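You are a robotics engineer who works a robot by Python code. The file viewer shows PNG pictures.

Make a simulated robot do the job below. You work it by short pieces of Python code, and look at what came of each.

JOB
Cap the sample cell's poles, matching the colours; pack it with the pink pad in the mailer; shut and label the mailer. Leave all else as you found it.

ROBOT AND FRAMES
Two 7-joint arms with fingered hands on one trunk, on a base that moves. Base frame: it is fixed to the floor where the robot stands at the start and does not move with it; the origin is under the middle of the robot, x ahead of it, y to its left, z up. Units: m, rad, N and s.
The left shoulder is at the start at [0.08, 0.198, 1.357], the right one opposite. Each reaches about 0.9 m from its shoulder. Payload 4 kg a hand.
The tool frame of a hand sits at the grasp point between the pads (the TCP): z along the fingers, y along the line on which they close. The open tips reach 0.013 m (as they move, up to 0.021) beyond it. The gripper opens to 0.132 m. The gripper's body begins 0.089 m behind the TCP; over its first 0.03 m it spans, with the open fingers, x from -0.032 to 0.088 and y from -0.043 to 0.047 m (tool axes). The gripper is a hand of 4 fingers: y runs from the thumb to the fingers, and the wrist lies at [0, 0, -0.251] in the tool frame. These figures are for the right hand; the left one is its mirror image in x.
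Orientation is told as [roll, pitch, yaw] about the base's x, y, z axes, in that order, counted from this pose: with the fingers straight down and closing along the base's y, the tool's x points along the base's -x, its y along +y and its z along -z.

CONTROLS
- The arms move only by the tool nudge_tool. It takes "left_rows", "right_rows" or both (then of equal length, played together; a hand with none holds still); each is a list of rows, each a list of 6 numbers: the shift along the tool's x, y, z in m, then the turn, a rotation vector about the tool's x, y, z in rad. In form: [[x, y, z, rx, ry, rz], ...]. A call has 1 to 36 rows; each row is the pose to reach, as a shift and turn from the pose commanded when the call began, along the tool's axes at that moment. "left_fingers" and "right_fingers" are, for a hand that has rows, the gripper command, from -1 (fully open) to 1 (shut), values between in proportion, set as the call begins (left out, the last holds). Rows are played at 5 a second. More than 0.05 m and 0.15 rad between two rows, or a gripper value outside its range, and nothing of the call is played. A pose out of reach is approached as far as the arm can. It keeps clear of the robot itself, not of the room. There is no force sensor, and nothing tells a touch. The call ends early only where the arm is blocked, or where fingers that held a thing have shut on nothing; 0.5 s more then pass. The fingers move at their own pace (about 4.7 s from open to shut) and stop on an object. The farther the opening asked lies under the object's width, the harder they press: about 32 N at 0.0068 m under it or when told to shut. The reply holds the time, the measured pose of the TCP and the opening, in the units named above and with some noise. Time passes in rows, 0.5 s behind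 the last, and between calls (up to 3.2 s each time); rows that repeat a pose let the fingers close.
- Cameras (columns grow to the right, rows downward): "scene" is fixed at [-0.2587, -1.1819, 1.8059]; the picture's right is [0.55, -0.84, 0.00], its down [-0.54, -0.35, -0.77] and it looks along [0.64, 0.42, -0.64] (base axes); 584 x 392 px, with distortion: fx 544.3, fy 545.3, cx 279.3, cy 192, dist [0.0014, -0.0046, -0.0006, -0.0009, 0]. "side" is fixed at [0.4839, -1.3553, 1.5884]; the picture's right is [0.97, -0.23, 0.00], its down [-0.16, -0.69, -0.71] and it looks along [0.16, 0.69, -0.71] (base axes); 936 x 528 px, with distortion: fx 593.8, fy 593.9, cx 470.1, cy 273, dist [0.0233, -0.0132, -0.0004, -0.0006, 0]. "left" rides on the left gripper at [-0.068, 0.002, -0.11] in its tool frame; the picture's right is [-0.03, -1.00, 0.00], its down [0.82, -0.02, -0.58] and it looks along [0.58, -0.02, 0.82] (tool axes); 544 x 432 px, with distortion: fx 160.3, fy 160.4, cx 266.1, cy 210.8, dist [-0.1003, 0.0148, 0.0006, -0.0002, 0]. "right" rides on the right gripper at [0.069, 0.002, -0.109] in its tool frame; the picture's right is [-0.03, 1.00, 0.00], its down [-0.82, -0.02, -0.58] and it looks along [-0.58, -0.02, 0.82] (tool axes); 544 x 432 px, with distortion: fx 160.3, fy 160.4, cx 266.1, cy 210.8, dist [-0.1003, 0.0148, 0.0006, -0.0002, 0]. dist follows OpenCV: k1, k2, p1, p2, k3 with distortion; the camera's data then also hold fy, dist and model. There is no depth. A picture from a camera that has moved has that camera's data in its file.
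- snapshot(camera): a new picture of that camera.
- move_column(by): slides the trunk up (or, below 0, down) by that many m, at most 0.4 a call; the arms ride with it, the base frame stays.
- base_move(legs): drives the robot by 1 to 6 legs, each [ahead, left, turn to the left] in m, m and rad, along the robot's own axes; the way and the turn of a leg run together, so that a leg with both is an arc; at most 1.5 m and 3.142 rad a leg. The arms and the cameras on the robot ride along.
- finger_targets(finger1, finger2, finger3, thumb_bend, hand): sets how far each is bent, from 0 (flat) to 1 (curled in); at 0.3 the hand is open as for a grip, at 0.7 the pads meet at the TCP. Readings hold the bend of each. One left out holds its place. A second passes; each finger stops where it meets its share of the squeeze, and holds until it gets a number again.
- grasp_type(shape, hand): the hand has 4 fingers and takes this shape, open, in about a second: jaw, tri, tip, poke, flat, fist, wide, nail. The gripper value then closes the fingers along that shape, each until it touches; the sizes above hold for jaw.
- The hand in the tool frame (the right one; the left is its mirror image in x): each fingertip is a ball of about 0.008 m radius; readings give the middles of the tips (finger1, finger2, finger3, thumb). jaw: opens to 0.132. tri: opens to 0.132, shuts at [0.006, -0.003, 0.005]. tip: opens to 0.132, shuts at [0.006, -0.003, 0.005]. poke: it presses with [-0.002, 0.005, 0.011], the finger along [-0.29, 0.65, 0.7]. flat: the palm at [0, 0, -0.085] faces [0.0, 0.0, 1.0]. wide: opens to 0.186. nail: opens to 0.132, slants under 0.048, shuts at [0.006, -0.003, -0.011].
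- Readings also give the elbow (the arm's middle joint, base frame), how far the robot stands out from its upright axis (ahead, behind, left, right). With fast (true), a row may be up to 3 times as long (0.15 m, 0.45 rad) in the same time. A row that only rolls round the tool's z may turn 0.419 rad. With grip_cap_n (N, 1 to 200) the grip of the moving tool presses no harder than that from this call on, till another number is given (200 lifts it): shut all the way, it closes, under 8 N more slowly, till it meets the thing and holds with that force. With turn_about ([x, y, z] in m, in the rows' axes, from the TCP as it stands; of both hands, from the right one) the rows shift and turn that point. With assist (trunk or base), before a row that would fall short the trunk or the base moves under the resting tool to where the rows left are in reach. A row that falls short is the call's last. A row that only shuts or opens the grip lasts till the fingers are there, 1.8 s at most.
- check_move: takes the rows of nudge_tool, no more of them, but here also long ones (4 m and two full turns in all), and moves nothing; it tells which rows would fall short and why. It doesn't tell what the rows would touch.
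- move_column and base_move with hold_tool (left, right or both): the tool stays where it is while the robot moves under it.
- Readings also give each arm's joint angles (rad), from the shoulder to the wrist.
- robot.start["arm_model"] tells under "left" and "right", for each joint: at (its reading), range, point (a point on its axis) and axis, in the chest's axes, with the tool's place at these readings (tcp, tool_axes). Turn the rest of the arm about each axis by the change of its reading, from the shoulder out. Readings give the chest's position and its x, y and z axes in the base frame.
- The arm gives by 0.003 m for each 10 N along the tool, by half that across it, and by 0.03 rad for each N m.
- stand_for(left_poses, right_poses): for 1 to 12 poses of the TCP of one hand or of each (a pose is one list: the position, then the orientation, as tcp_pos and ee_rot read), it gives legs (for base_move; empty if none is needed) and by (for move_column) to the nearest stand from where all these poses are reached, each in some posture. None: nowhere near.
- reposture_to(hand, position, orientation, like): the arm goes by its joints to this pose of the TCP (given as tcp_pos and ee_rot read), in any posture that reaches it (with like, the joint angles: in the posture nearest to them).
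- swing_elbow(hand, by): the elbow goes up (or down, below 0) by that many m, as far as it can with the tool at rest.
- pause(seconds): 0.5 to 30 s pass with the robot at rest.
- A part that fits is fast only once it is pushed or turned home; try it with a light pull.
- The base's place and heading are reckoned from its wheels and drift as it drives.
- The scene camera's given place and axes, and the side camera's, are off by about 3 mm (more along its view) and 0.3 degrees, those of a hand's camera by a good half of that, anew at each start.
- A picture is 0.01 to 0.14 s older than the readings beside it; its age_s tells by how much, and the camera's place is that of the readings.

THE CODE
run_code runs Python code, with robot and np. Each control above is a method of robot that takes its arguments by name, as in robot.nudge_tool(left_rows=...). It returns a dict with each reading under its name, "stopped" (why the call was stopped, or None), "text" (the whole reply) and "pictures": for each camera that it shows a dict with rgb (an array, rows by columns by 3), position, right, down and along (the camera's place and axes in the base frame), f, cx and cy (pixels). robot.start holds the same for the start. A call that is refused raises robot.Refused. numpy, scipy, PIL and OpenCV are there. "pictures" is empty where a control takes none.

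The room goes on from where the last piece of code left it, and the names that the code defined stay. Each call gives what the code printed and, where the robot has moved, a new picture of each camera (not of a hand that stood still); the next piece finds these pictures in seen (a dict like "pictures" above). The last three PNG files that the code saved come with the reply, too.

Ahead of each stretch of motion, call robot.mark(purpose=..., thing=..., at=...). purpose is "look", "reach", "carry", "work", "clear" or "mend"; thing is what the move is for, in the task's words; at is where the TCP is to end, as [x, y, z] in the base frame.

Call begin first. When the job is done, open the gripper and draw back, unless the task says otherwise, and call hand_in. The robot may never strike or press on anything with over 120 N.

Request:
begin()

```text
The code runs in /workdir/runs/start0.
time: 0.0
left_tcp_pos: [0.3866, -0.0423, 0.9722]
left_ee_rot: [0.001, 0.002, -0.002]
left_gripper_width: 0.1318
left_shape: jaw
left_bend: [0.3, 0.3, 0.3, 0.3]
left_fingertips: [[-0.018, 0.0731, 0.0054], [0.0183, 0.0738, 0.0049], [0.0177, -0.0736, 0.0049], [-0.0184, -0.0742, 0.0055]]
left_joint angles: [-0.665, -0.295, 1.154, 1.201, 1.855, 2.85, -2.19]
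left_elbow: [0.1607, 0.1358, 1.1143]
right_tcp_pos: [0.2996, -0.4387, 0.9782]
right_ee_rot: [0.002, 0.002, 0.0]
right_gripper_width: 0.1321
right_shape: jaw
right_bend: [0.3, 0.3, 0.3, 0.3]
right_fingertips: [[0.0184, 0.0744, 0.0053], [-0.0179, 0.0743, 0.0054], [-0.0187, -0.074, 0.0046], [0.0179, -0.0744, 0.0052]]
right_joint angles: [0.833, -0.714, 1.475, 1.248, 1.998, 2.693, -0.403]
right_elbow: [0.1019, -0.2203, 1.1296]
trunk travel left (down, up): [-0.766, 0.074]
robot x, y, heading: [0.0015, 0.0008, 0.001]
stands out: [0.481, 0.275, 0.31, 0.52]
chest position: [0.0021, -0.0011, 1.3567]
chest axes: [[1.0, 0.0, -0.0012], [0.0, 1.0, 0.001], [0.0012, -0.001, 1.0]]
at 0 s; pictures: scene, right, left, side
```

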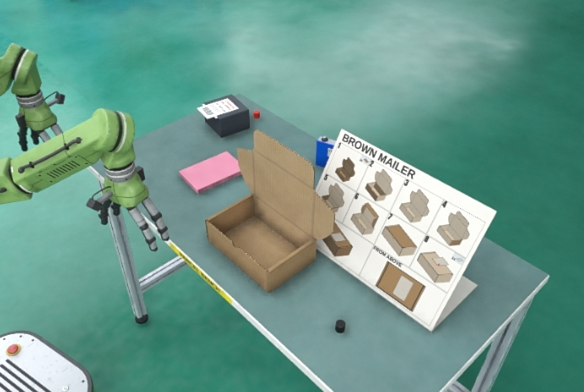

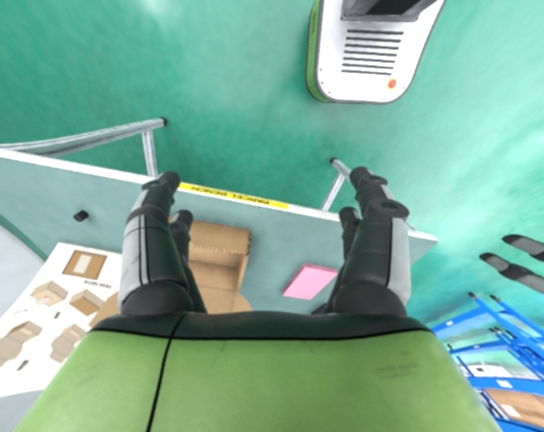

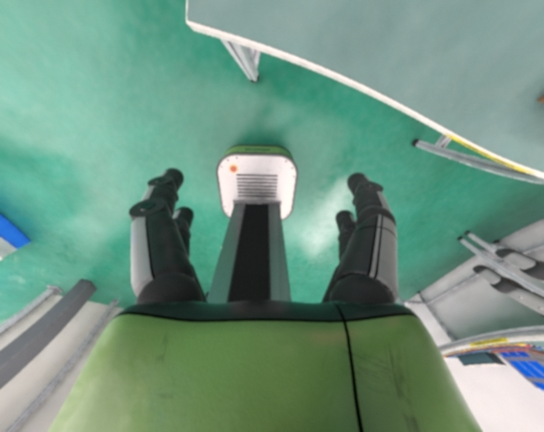

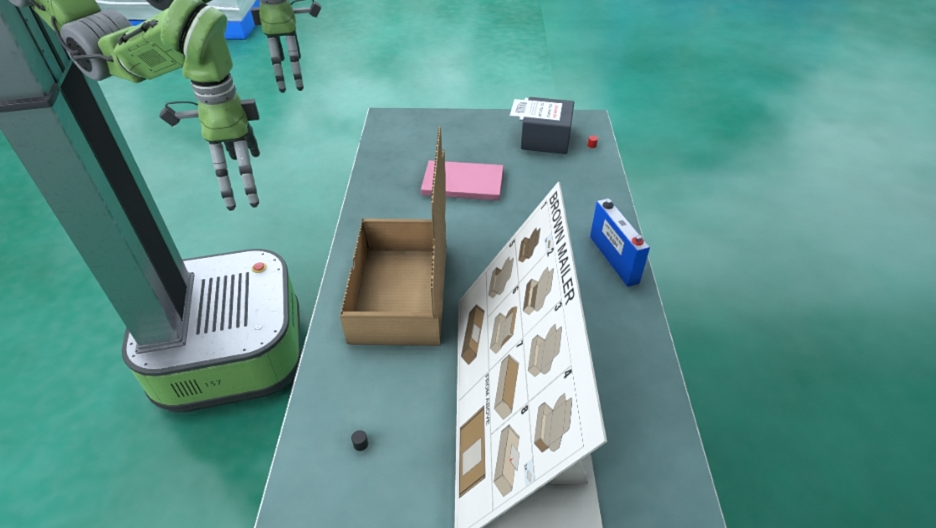

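```python
import cv2, json
from PIL import Image
S=robot.start
print(S.keys())
P=S['pictures']
for k,v in P.items():
    print(k,{a:(b if a!='rgb' else b.shape) for a,b in v.items()})
print(S['arm_model'])
def crop(p,x0,y0,x1,y1,s,name,grid=False):
    im=p['rgb'][y0:y1,x0:x1]
    im=cv2.resize(im,None,fx=s,fy=s,interpolation=cv2.INTER_CUBIC)
    if grid:
        im=im.copy()
        for x in range((x0+grid-1)//grid*grid,x1,grid):
            X=int((x-x0+0.5)*s); cv2.line(im,(X,0),(X,8),(255,255,0),1); cv2.putText(im,str(x),(X+1,18),0,0.35,(255,255,0),1)
        for y in range((y0+grid-1)//grid*grid,y1,grid):
            Y=int((y-y0+0.5)*s); cv2.line(im,(0,Y),(8,Y),(255,255,0),1); cv2.putText(im,str(y),(9,Y+4),0,0.35,(255,255,0),1)
    Image.fromarray(im).save(name)
crop(P['scene'],300,120,510,340,5,'a.png')
crop(P['side'],440,170,620,528,4,'b.png')
crop(P['scene'],170,85,350,305,5,'c.png')
```

```text
dict_keys(['stopped', 'text', 'time', 'left_tcp_pos', 'left_ee_rot', 'left_gripper_width', 'left_shape', 'left_bend', 'left_fingertips', 'left_joint angles', 'left_elbow', 'right_tcp_pos', 'right_ee_rot', 'right_gripper_width', 'right_shape', 'right_bend', 'right_fingertips', 'right_joint angles', 'right_elbow', 'trunk travel left (down, up)', 'robot x, y, heading', 'stands out', 'chest position', 'chest axes', 'pictures', 'arm_model'])
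scene {'position': array([-0.2587, -1.1819,  1.8059]), 'right': array([ 0.5472, -0.837 ,  0.    ]), 'down': array([-0.5375, -0.3514, -0.7665]), 'along': array([ 0.6416,  0.4195, -0.6422]), 'f': 544.3, 'cx': 279.3, 'cy': 192.0, 'fy': 545.3, 'dist': array([ 0.0014, -0.0046, -0.0006, -0.0009,  0.    ]), 'model': 'radial', 'age_s': 0.06, 'rgb': (392, 584, 3)}
right {'position': array([ 0.2303, -0.4355,  1.0876]), 'right': array([0.0249, 0.9997, 0.002 ]), 'down': array([ 0.8166, -0.0214,  0.5768]), 'along': array([ 0.5767, -0.0127, -0.8169]), 'f': 160.3, 'cx': 266.1, 'cy': 210.8, 'fy': 160.4, 'dist': array([-0.1003,  0.0148,  0.0006, -0.0002,  0.    ]), 'model': 'radial', 'age_s': 0.032, 'rgb': (432, 544, 3)}
left {'position': array([ 0.455 , -0.0421,  1.0824]), 'right': array([ 0.0242, -0.9997, -0.0012]), 'down': array([-0.8155, -0.0205,  0.5785]), 'along': array([-0.5784, -0.0131, -0.8156]), 'f': 160.3, 'cx': 266.1, 'cy': 210.8, 'fy': 160.4, 'dist': array([-0.1003,  0.0148,  0.0006, -0.0002,  0.    ]), 'model': 'radial', 'age_s': 0.036, 'rgb': (432, 544, 3)}
side {'position': array([ 0.4839, -1.3553,  1.5884]), 'right': array([ 0.9729, -0.2313,  0.    ]), 'down': array([-0.1638, -0.6892, -0.7058]), 'along': array([ 0.1632,  0.6866, -0.7085]), 'f': 593.8, 'cx': 470.1, 'cy': 273.0, 'fy': 593.9, 'dist': array([ 0.0233, -0.0132, -0.0004, -0.0006,  0.    ]), 'model': 'radial', 'age_s': 0.118, 'rgb': (528, 936, 3)}
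{'left': {'at': [-0.66532, -0.29583, 1.15279, 1.20079, 1.85598, 2.8503, -2.19091], 'range': [[-1.8675, 1.8675], [-1.15192, 2.16421], [-0.45379, 1.65806], [0.03491, 2.56563], [-2.86234, 2.86234], [-2.86234, 2.86234], [-3.00197, 3.00197]], 'point': [[0.0782, 0.199, 0.1001], [0.0783, 0.1989, 0.0], [0.04, 0.2289, -0.1607], [0.1585, 0.1359, -0.2432], [0.2397, 0.0722, -0.2291], [0.3838, -0.0409, -0.1317], [0.3839, -0.0409, -0.2017]], 'axis': [[-0.0012, 0.001, 1.0], [-0.6174, -0.7867, 0.0], [-0.6174, -0.7867, 0.0], [-0.6174, -0.7867, 0.0], [-0.6946, 0.5451, -0.4694], [-0.5039, 0.7051, 0.4989], [-0.0012, 0.0009, 1.0]], 'slides': [False, False, False, False, False, False, False], 'tcp': [0.3841, -0.0411, -0.3831], 'tool_axes': [[-1.0, -0.0001, -0.0012], [-0.0001, 1.0, -0.0009], [0.0012, -0.0009, -1.0]]}, 'right': {'at': [0.83182, -0.71384, 1.4755, 1.24878, 1.99893, 2.69287, -0.40369], 'range': [[-1.8675, 1.8675], [-1.15192, 2.16421], [-0.45379, 1.65806], [0.03491, 2.56563], [-2.86234, 2.86234], [-2.86234, 2.86234], [-3.00197, 3.00197]], 'point': [[0.0782, -0.1961, 0.1005], [0.0783, -0.1962, 0.0004], [0.0044, -0.115, -0.1267], [0.1002, -0.2201, -0.2231], [0.17, -0.2967, -0.214], [0.2963, -0.4354, -0.1255], [0.2964, -0.4355, -0.1955]], 'axis': [[0.0012, -0.001, -1.0], [-0.7392, -0.6735, -0.0002], [-0.7392, -0.6735, -0.0002], [-0.7392, -0.6735, -0.0002], [0.6089, -0.6685, 0.4269], [0.7969, -0.3408, -0.4988], [0.0013, -0.001, -1.0]], 'slides': [False, False, False, False, False, False, False], 'tcp': [0.2967, -0.4357, -0.3768], 'tool_axes': [[-1.0, 0.0, -0.0013], [0.0, 1.0, -0.001], [0.0013, -0.001, -1.0]]}}
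at 0 s; pictures: a.png, b.png, c.png
```

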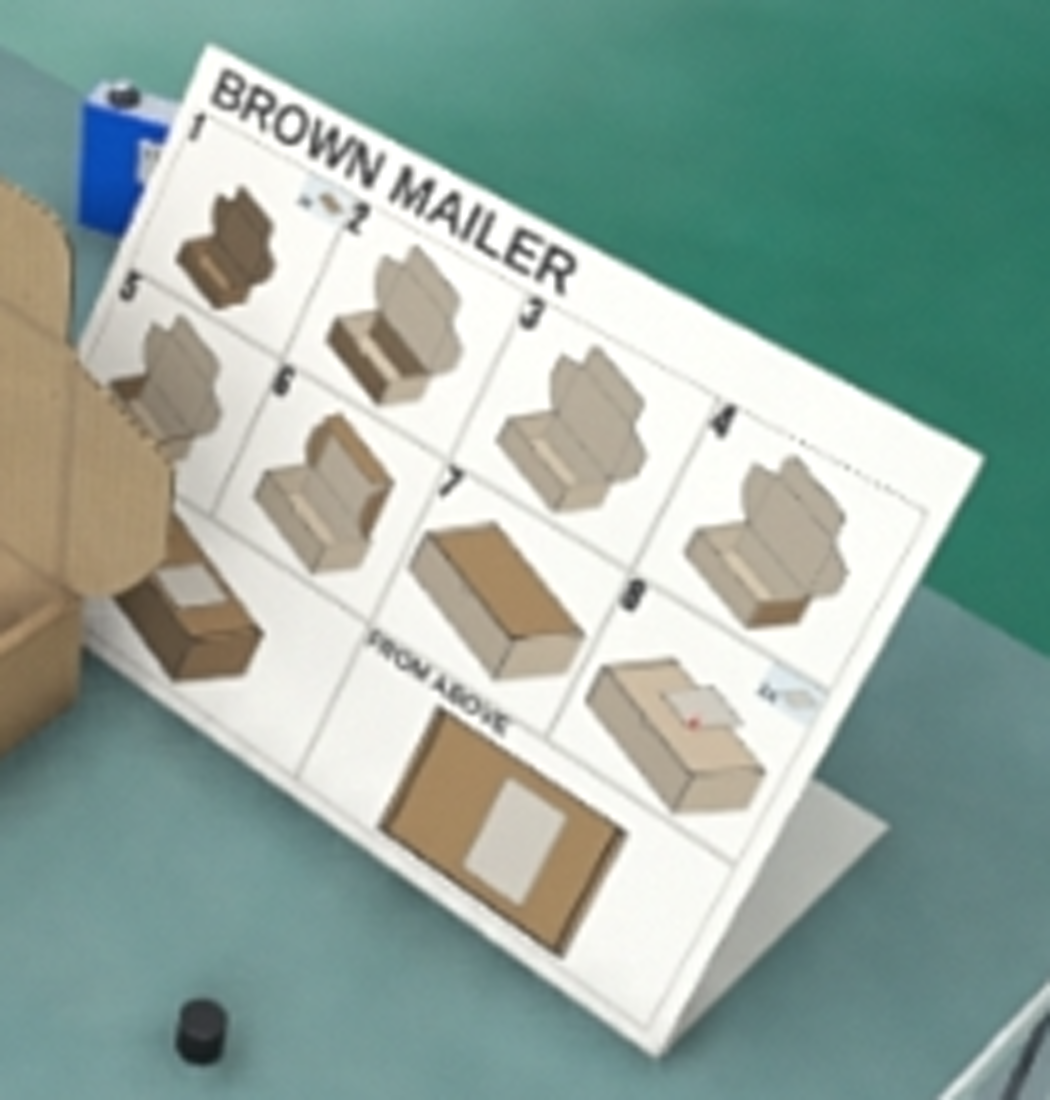

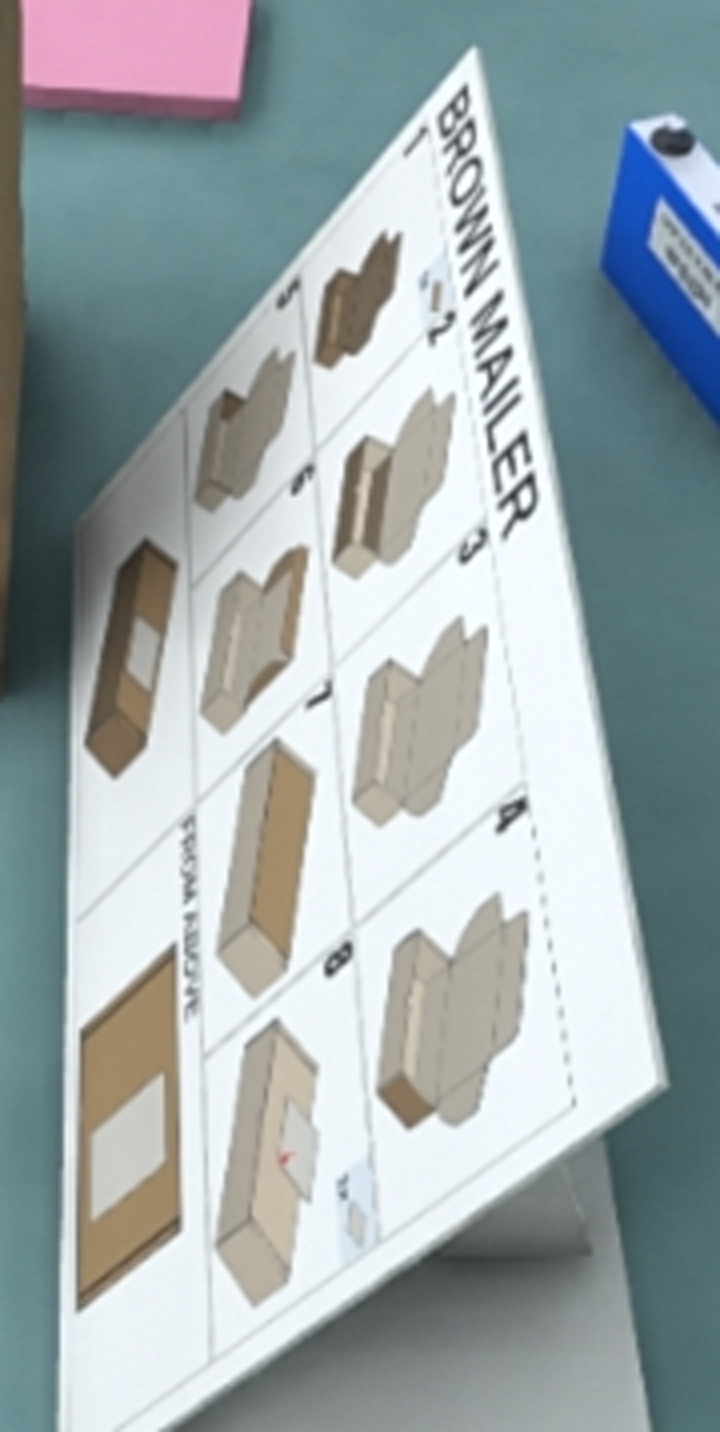

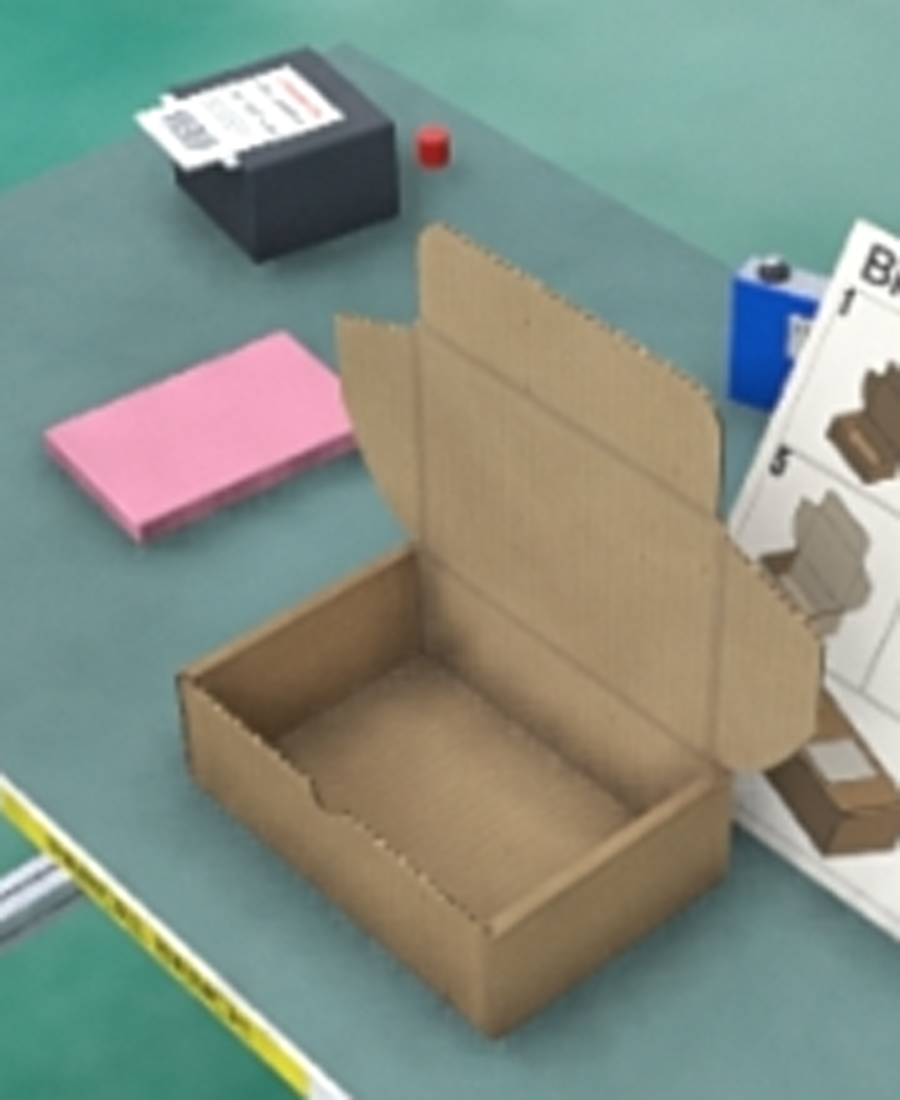

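```python
def snap(c,n=1):
    ps=[robot.snapshot(camera=c) for i in range(n)]
    ps=[p['pictures'][c] if 'pictures' in p else p for p in ps]
    p=dict(ps[-1]); p['rgb']=np.clip(np.mean([q['rgb'].astype(float) for q in ps],0)+.5,0,255).astype(np.uint8)
    return p
r=robot.snapshot(camera='side'); print(r.keys(), r.get('time'))
sd=snap('side',6); sc=snap('scene',6)
sd0,sc0=sd,sc
crop(sd,575,185,665,295,10,'a.png',10)
crop(sd,495,85,615,165,9,'b.png',10)
crop(sd,325,115,515,355,5,'c.png',10)
```

```text
dict_keys(['stopped', 'text', 'taken', 'pictures']) None
at 0 s; pictures: a.png, b.png, c.png
```

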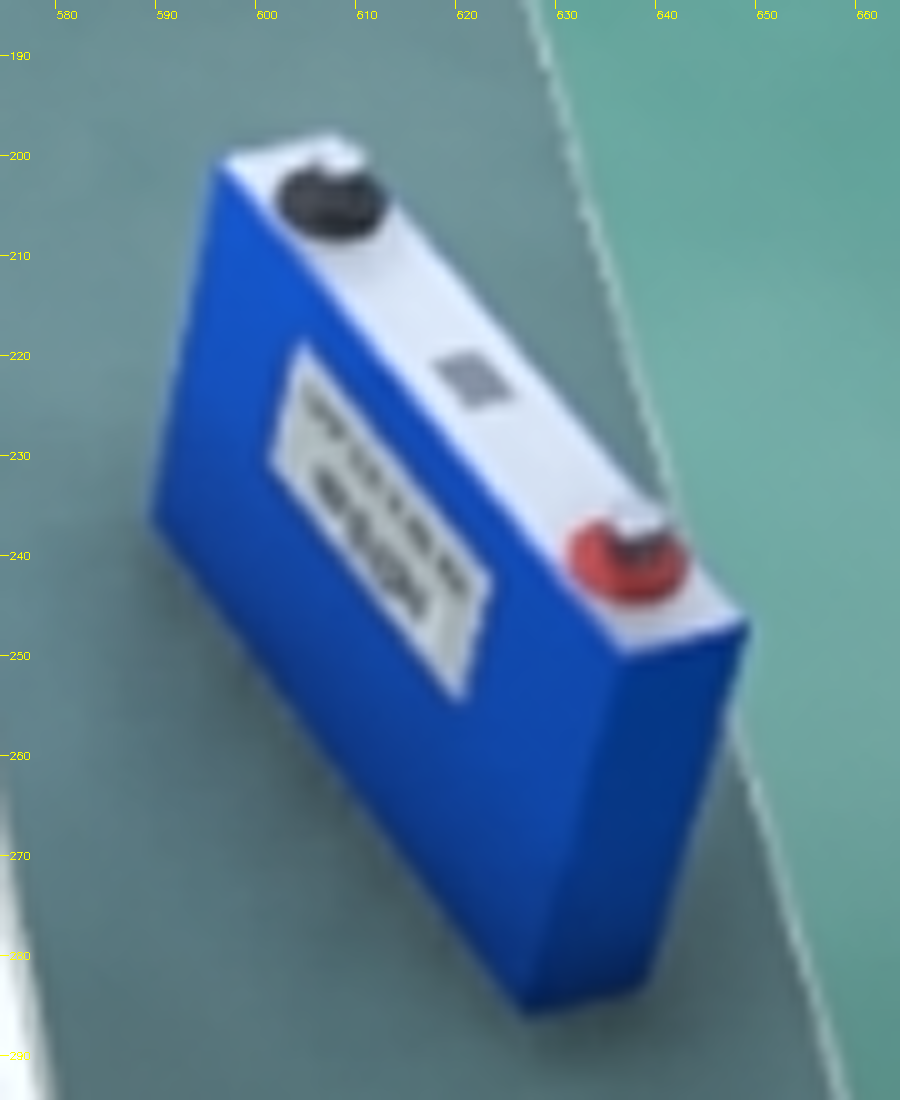

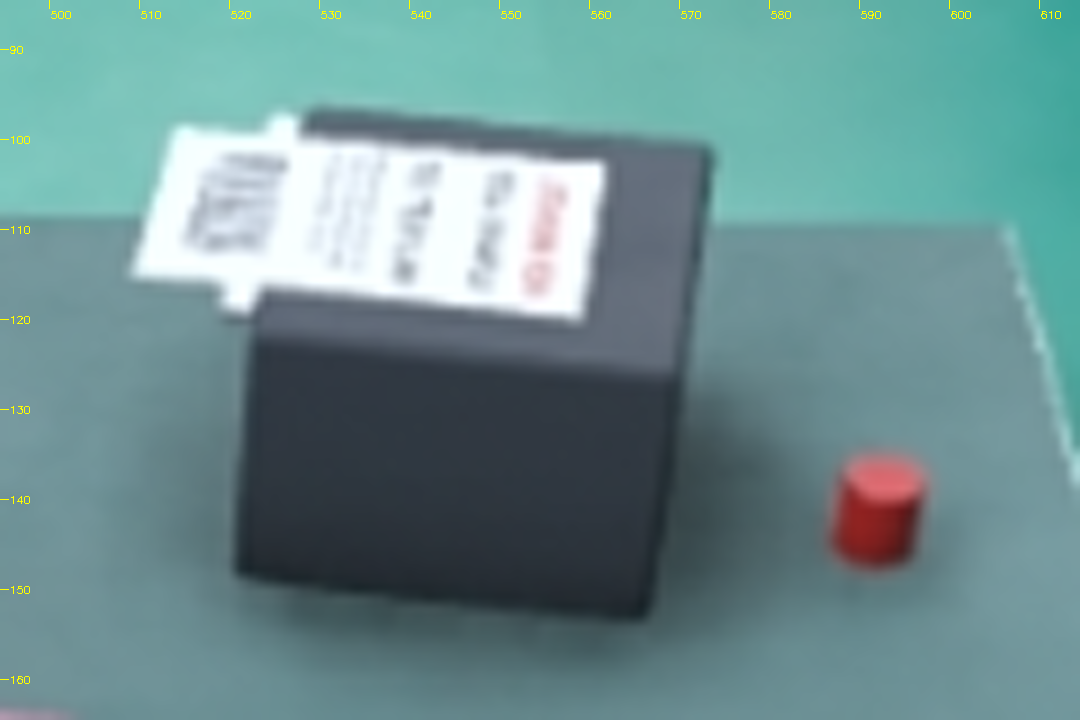

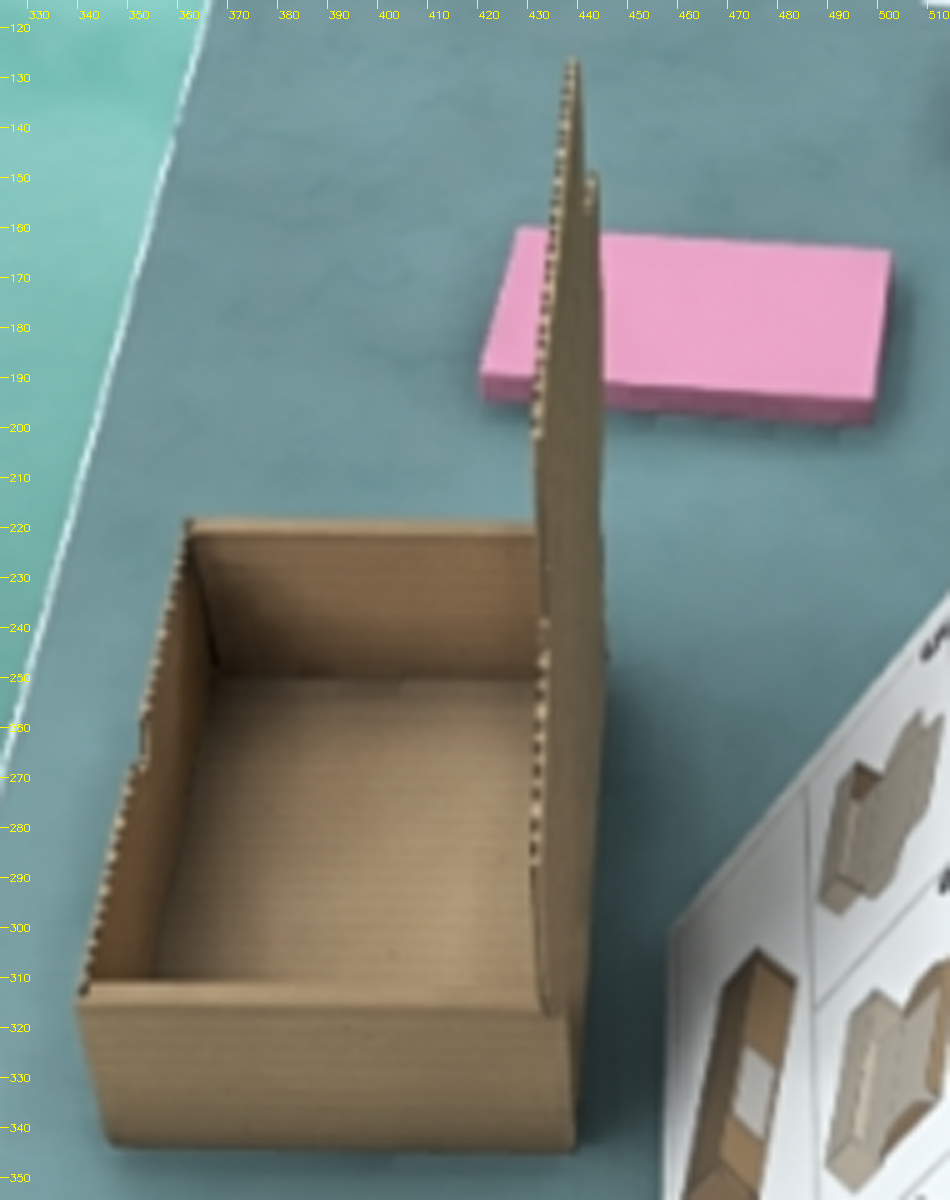

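```python
crop(sc,190,85,280,145,12,'a.png',10)
crop(sc,170,120,345,300,6,'b.png',10)
rr=snap('right',6); rr0=rr
crop(rr,30,170,350,330,4,'c.png',10)
```

```text
at 0 s; pictures: a.png, b.png, c.png
```

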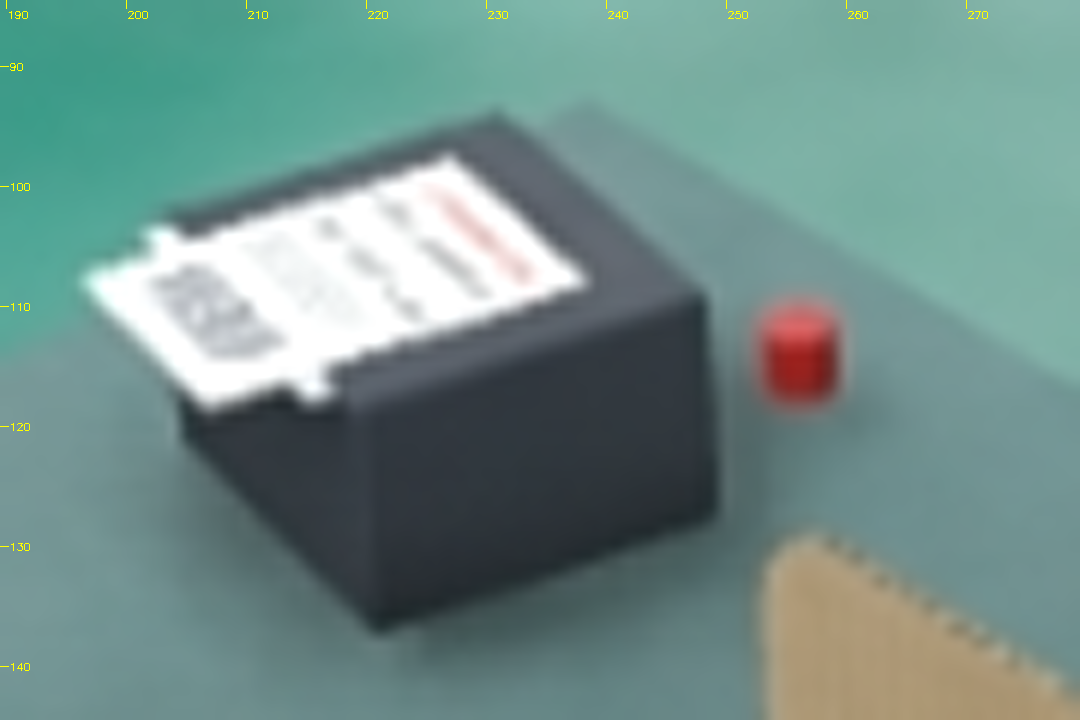

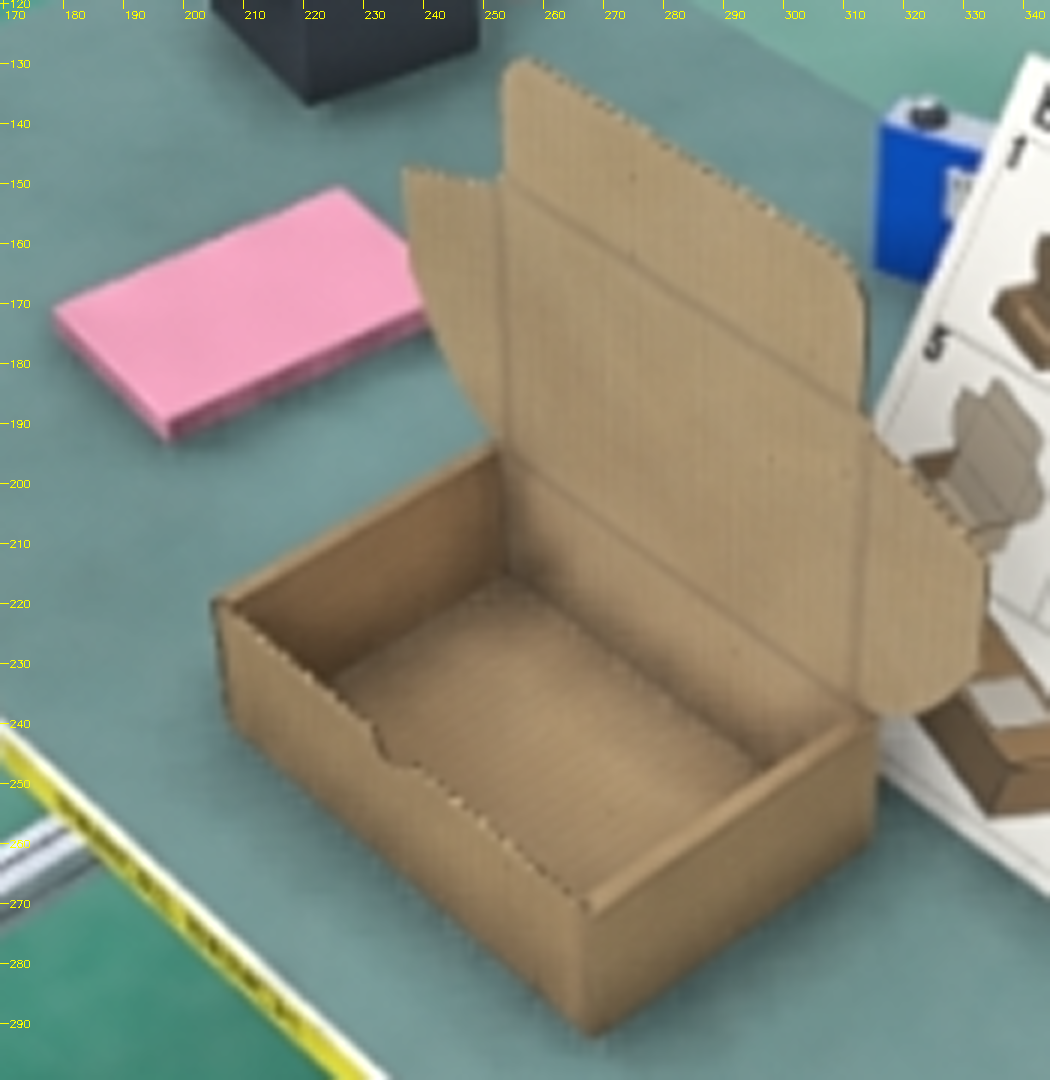

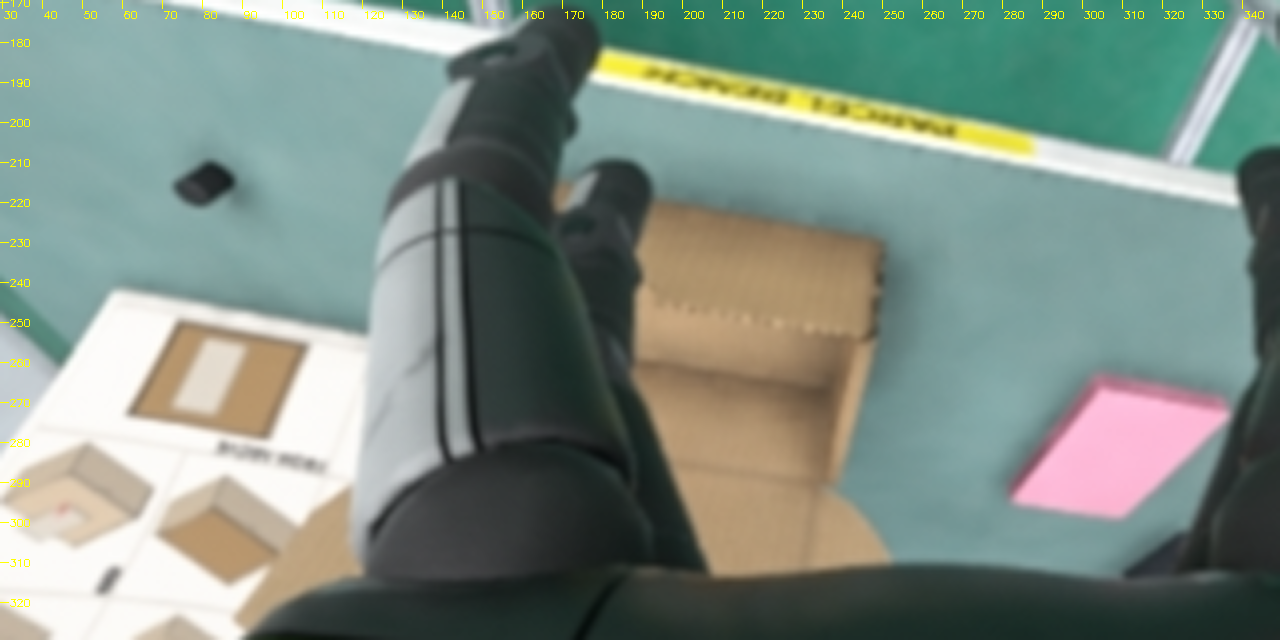

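```python
np.set_printoptions(precision=4,suppress=True,linewidth=150)
from scipy.spatial.transform import Rotation as Ro, Slerp
from scipy.optimize import least_squares
def Kof(p): return np.array([[p['f'],0,p['cx']],[0,p.get('fy',p['f']),p['cy']],[0,0,1.]])
def Rof(p):
    M=np.array([p['right'],p['down'],p['along']]).T
    U,_,Vt=np.linalg.svd(M); return U@Vt
def ray(p,uv):
    xy=cv2.undistortPointsIter(np.array([[uv]],float),Kof(p),np.array(p['dist'],float),None,None,(3,100,1e-10))[0,0]
    d=Rof(p)@np.array([xy[0],xy[1],1]); return np.array(p['position'],float),d/np.linalg.norm(d)
def proj(p,X):
    X=np.atleast_2d(np.array(X,float)); Y=(X-p['position'])@Rof(p)
    uv,_=cv2.projectPoints(Y,np.zeros(3),np.zeros(3),Kof(p),np.array(p['dist'],float)); return uv[:,0].squeeze()
def onz(p,uv,z):
    o,d=ray(p,uv); return o+d*(z-o[2])/d[2]
def tri(*obs):
    A=np.zeros((3,3));b=np.zeros(3)
    for p,uv in obs:
        o,d=ray(p,uv);M=np.eye(3)-np.outer(d,d);A+=M;b+=M@o
    X=np.linalg.solve(A,b)
    return X,[np.round(proj(p,X)-uv,1) for p,uv in obs]
def cv(x0,y0,s): return lambda X,Y:(x0+X/s-.5,y0+Y/s-.5)
sA=cv(575,185,10); sB=cv(495,85,9); sC=cv(325,115,5)
cA=cv(190,85,12); cB=cv(170,120,6); rC=cv(30,170,4)
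pts={
'tablefar':[(sd,sB(1008,226)),(sc,cA(585,98))],
'prn_top_FR':[(sd,sB(255,337)),(sc,cA(360,410))],
'prn_top_BR':[(sd,sB(682,378)),(sc,cA(706,296))],
'prn_top_BL':[(sd,sB(714,146)),(sc,cA(497,110))],
'prn_bot_FR':[(sd,sB(235,577)),(sc,cA(378,636))],
'prn_bot_BR':[(sd,sB(650,620)),(sc,cA(718,516))],
'lab_FL':[(sd,sB(175,125)),(sc,cA(80,277))],
'lab_FR':[(sd,sB(130,277)),(sc,cA(207,413))],
'lab_BL':[(sd,sB(606,163)),(sc,cA(450,153))],
'lab_BR':[(sd,sB(582,321)),(sc,cA(589,283))],
'redtop':[(sd,sB(884,478)),(sc,cA(798,322))],
'pad_FL':[(sd,sC(517,226)),(sc,cB(53,310)),(rr,rC(1228,410))],
'pad_FR':[(sd,sC(480,374)),(sc,cB(168,422)),(rr,rC(1100,387))],
'pad_FRb':[(sd,sC(481,398)),(sc,cB(169,441))],
'pad_BL':[(sd,sC(892,251)),(sc,cB(341,186)),(rr,rC(1122,519))],
'pad_BR':[(sd,sC(873,400)),(rr,rC(1010,501))],
'box_FLt':[(sd,sC(186,519)),(sc,cB(212,600))],
'box_FRt':[(sd,sC(77,1004)),(sc,cB(596,918))],
'box_FRb':[(sd,sC(110,1146)),(sc,cB(594,1038))],
'box_BRb':[(sd,sC(575,1152)),(sc,cB(873,842))],
'box_BRt':[(sd,sC(566,1008)),(sc,cB(877,722))],
'wingLtip':[(sd,sC(592,172)),(sc,cB(404,167))],
'wingRtip':[(sd,sC(534,865)),(sc,cB(988,560))],
'lidRtop':[(sd,sC(544,620)),(sc,cB(866,425))],
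'cellTL':[(sd,sA(218,160)),(sc,cB(881,121))],
'cellBL':[(sd,sA(150,518)),(sc,cB(875,268))],
'blackpole':[(sd,sA(340,160)),(sc,cB(929,103))],
}
G={}
for k,o in pts.items():
    X,e=tri(*o);G[k]=X;print(k,X,e)
crop(sd,340,420,380,460,14,'a.png',10)
crop(sc,320,306,360,346,14,'b.png',10)
```

```text
tablefar [ 1.1544 -0.0758  0.7882] [array([ 0. , -0.2]), array([0. , 0.1])]
prn_top_FR [ 0.8809 -0.2081  0.8663] [array([-0. ,  0.1]), array([-0. , -0.1])]
prn_top_BR [ 0.9808 -0.2498  0.8647] [array([-0.1,  0.2]), array([-0. , -0.1])]
prn_top_BL [ 1.0296 -0.1414  0.8646] [array([-0.,  0.]), array([-0., -0.])]
prn_bot_FR [ 0.8798 -0.2087  0.7951] [array([-0.1,  0.2]), array([-0. , -0.2])]
prn_bot_BR [ 0.9806 -0.2509  0.7936] [array([-0. ,  0.1]), array([-0. , -0.1])]
lab_FL [ 0.89   -0.1043  0.8684] [array([-0. ,  0.2]), array([-0. , -0.1])]
lab_FR [ 0.857  -0.1752  0.8673] [array([-0.1,  0.3]), array([-0. , -0.2])]
lab_BL [ 0.9951 -0.1515  0.8701] [array([ 0.1, -0.2]), array([0. , 0.1])]
lab_BR [ 0.9631 -0.2234  0.8685] [array([-0.,  0.]), array([-0., -0.])]
redtop [ 1.0513 -0.2294  0.813 ] [array([-0. ,  0.1]), array([-0., -0.])]
pad_FL [ 0.6509 -0.2326  0.8152] [array([-0.7,  0.4]), array([ 1.1, -0.5]), array([ 0.8, -0.2])]
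pad_FR [ 0.6158 -0.3347  0.8143] [array([-0.8,  0.1]), array([ 1. , -0.5]), array([ 0.5, -0.5])]
pad_FRb [ 0.6181 -0.3275  0.7958] [array([-0. ,  0.1]), array([-0., -0.])]
pad_BL [ 0.8104 -0.2905  0.8175] [array([-0.9, -0.4]), array([ 1.2, -0.4]), array([ 0.4, -0.6])]
pad_BR [ 0.7754 -0.3939  0.8167] [array([ 0., -0.]), array([-0., -0.])]
box_FLt [ 0.4847 -0.4706  0.8688] [array([-0.1,  0.4]), array([-0.1, -0.3])]
box_FRt [ 0.4254 -0.7056  0.8705] [array([-0.2,  0.7]), array([-0.2, -0.5])]
box_FRb [ 0.4255 -0.704   0.7976] [array([-0. ,  0.1]), array([-0., -0.])]
box_BRb [ 0.5767 -0.7428  0.7972] [array([-0. ,  0.2]), array([-0.1, -0.2])]
box_BRt [ 0.5766 -0.7409  0.8679] [array([-0.1,  0.7]), array([-0.2, -0.4])]
wingLtip [ 0.6469 -0.4585  0.9899] [array([-0. ,  0.1]), array([-0. , -0.1])]
wingRtip [ 0.5627 -0.7911  0.9904] [array([-0. ,  0.1]), array([-0. , -0.1])]
lidRtop [ 0.5785 -0.727   1.0188] [array([-0.4,  2. ]), array([-0.4, -1.2])]
cellTL [ 0.9242 -0.5402  0.8851] [array([-0. ,  0.1]), array([-0., -0.])]
cellBL [ 0.9236 -0.5414  0.7953] [array([-0. ,  0.2]), array([-0. , -0.1])]
blackpole [ 0.9395 -0.558   0.8948] [array([-0.1,  0.5]), array([-0.1, -0.3])]
at 0 s; pictures: a.png, b.png
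```

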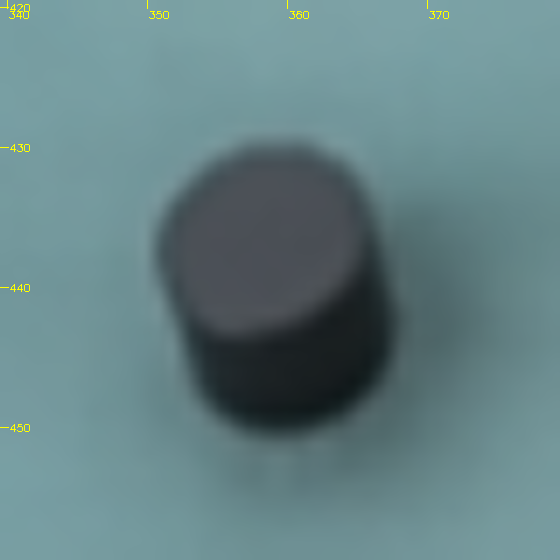

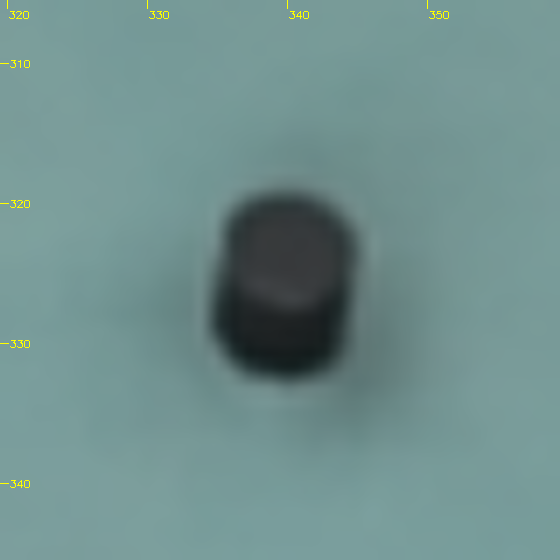

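```python
a=cv(340,420,14); b=cv(320,306,14)
print('blacktop',tri((sd,a(264,240)),(sc,b(290,249)),(rr,rC(197,189))))
print('dia',np.linalg.norm(onz(sd,a(157,255),.82)-onz(sd,a(371,225),.82)))
zt=0.796
for n,uv in dict(TL=(218,160),TLb=(335,133),TR=(624,655),TRb=(748,620)).items(): print('cell',n,onz(sd,sA(*uv),.886))
for n,uv in dict(BL=(150,518),BR=(526,1020),BRb=(648,988)).items(): print('cell',n,onz(sd,sA(*uv),zt))
print('redring',onz(sd,sA(628,557),.889),'blkring',onz(sd,sA(332,200),.889),'redpole',onz(sd,sA(640,521),.897))
c5=cv(300,120,5); s4=cv(440,170,4)
print('cardTL',tri((sd,s4(474,47)),(sc,c5(208,43))))
print('cardTR',tri((sd,s4(664,1084)),(sc,c5(984,458))))
print('cardBR',onz(sc,c5(658,1057),zt),'cardBL',onz(sd,s4(76,522),zt),'cardback',onz(sc,c5(890,826),zt))
for uv in [(369,108),(254,527),(607,110),(725,527)]: print('table',onz(sd,uv,zt))
print(onz(sc,(549,276),zt))
print('leg',onz(sc,(142,321),0))
# top view
def topview(p,z,x0=.2,x1=1.25,y0=-1.4,y1=.25,s=600):
    ys=np.arange(y1,y0,-1/s); xs=np.arange(x1,x0,-1/s)
    Y,X=np.meshgrid(ys,xs); uv=proj(p,np.c_[X.ravel(),Y.ravel(),np.full(X.size,z)]).reshape(X.shape+(2,)).astype(np.float32)
    return cv2.remap(p['rgb'],uv[...,0],uv[...,1],cv2.INTER_CUBIC)
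Image.fromarray(topview(sd,zt)).save('a.png')
Image.fromarray(topview(sc,zt)).save('b.png')
# rectify card
src=np.float32([c5(208,43),c5(984,458),c5(658,1057),proj(sc,onz(sd,s4(76,522),zt))])
H=cv2.getPerspectiveTransform(src,np.float32([[0,0],[1200,0],[1200,900],[0,900]]))
Image.fromarray(cv2.warpPerspective(sc['rgb'],H,(1200,900),flags=cv2.INTER_CUBIC)).save('c.png')
```

```text
blacktop (array([ 0.4268, -0.8945,  0.8185]), [array([-1.5,  0.5]), array([ 0.3, -0.2]), array([0.8, 0.4])])
dia 0.021633759422240613
cell TL [ 0.9237 -0.541   0.886 ]
cell TLb [ 0.9485 -0.5385  0.886 ]
cell TR [ 0.9402 -0.6867  0.886 ]
cell TRb [ 0.9649 -0.6834  0.886 ]
cell BL [ 0.9235 -0.5417  0.796 ]
cell BR [ 0.9394 -0.6883  0.796 ]
cell BRb [ 0.9647 -0.6859  0.796 ]
redring [ 0.9496 -0.6663  0.889 ] blkring [ 0.9381 -0.5608  0.889 ] redpole [ 0.9503 -0.666   0.897 ]
cardTL (array([ 0.776 , -0.6884,  1.0609]), [array([-0.1,  0.3]), array([-0. , -0.2])])
cardTR (array([ 0.6809, -1.0995,  1.0591]), [array([-0.1,  1. ]), array([-0.3, -0.4])])
cardBR [ 0.5338 -1.066   0.796 ] cardBL [ 0.6303 -0.6493  0.796 ] cardback [ 0.721  -1.1106  0.796 ]
table [0.5511 0.061  0.796 ]
table [ 0.281  -0.9804  0.796 ]
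table [ 1.1479 -0.0912  0.796 ]
table [ 0.8837 -1.1238  0.796 ]
[ 0.8437 -1.2485  0.796 ]
leg [0.5669 0.0183 0.    ]
at 0 s; pictures: a.png, b.png, c.png
```

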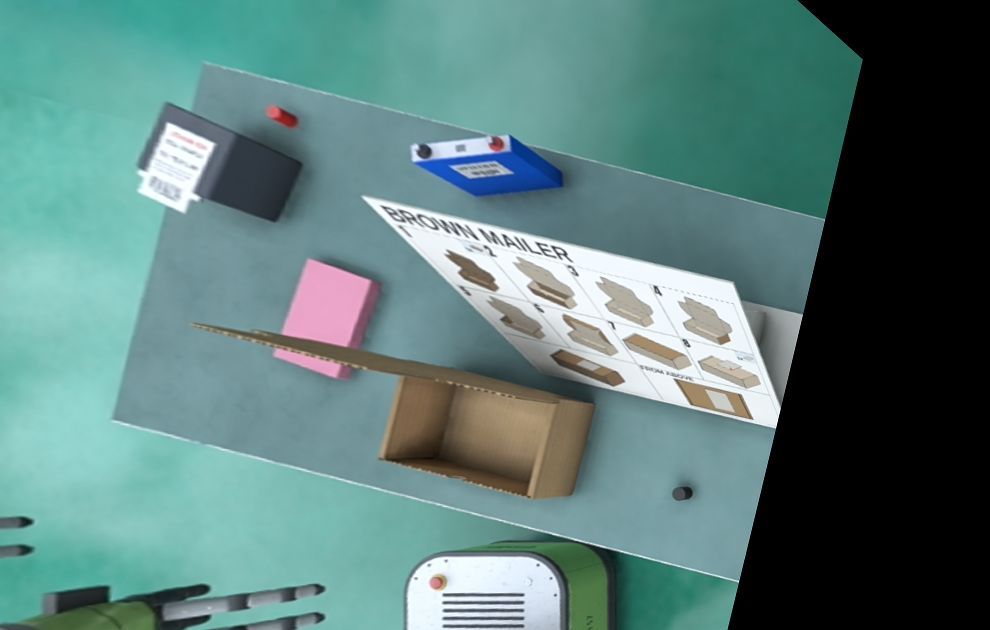

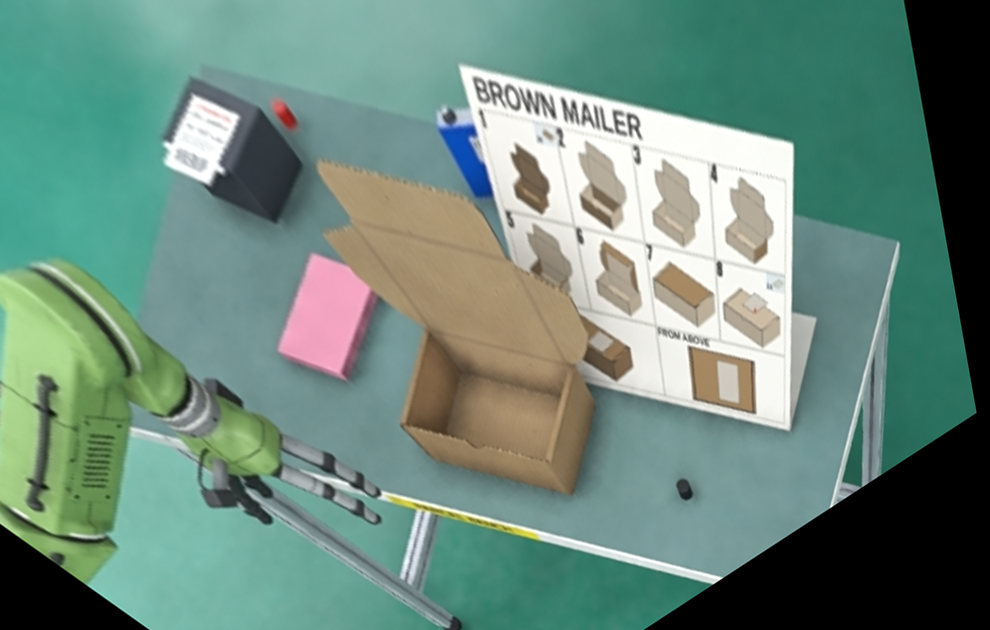

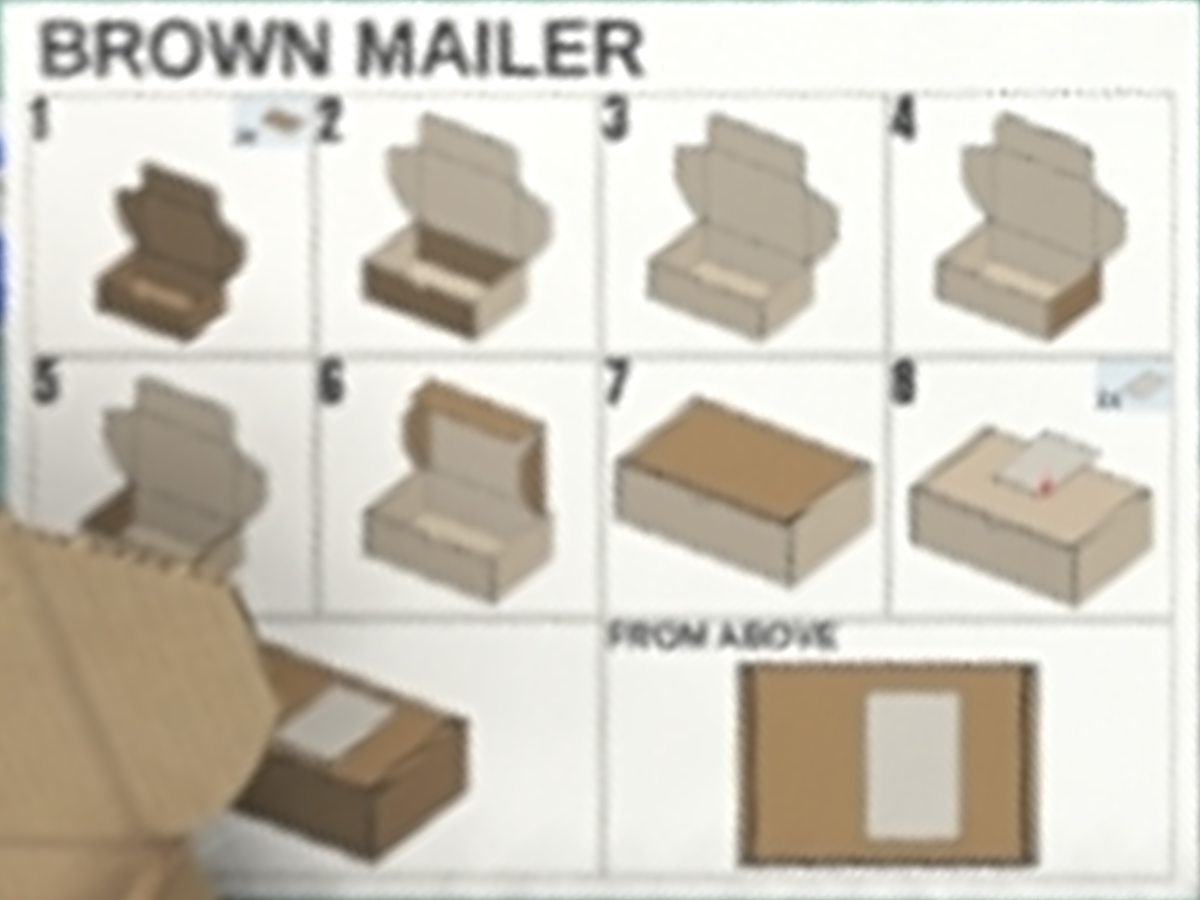

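```python
ll=snap('left',4); ll0=ll
crop(sd,0,0,340,430,3,'a.png',20)
crop(rr,0,0,544,260,2,'b.png',20)
crop(ll,150,0,544,320,3,'c.png',20)
```

```text
at 0 s; pictures: a.png, b.png, c.png
```

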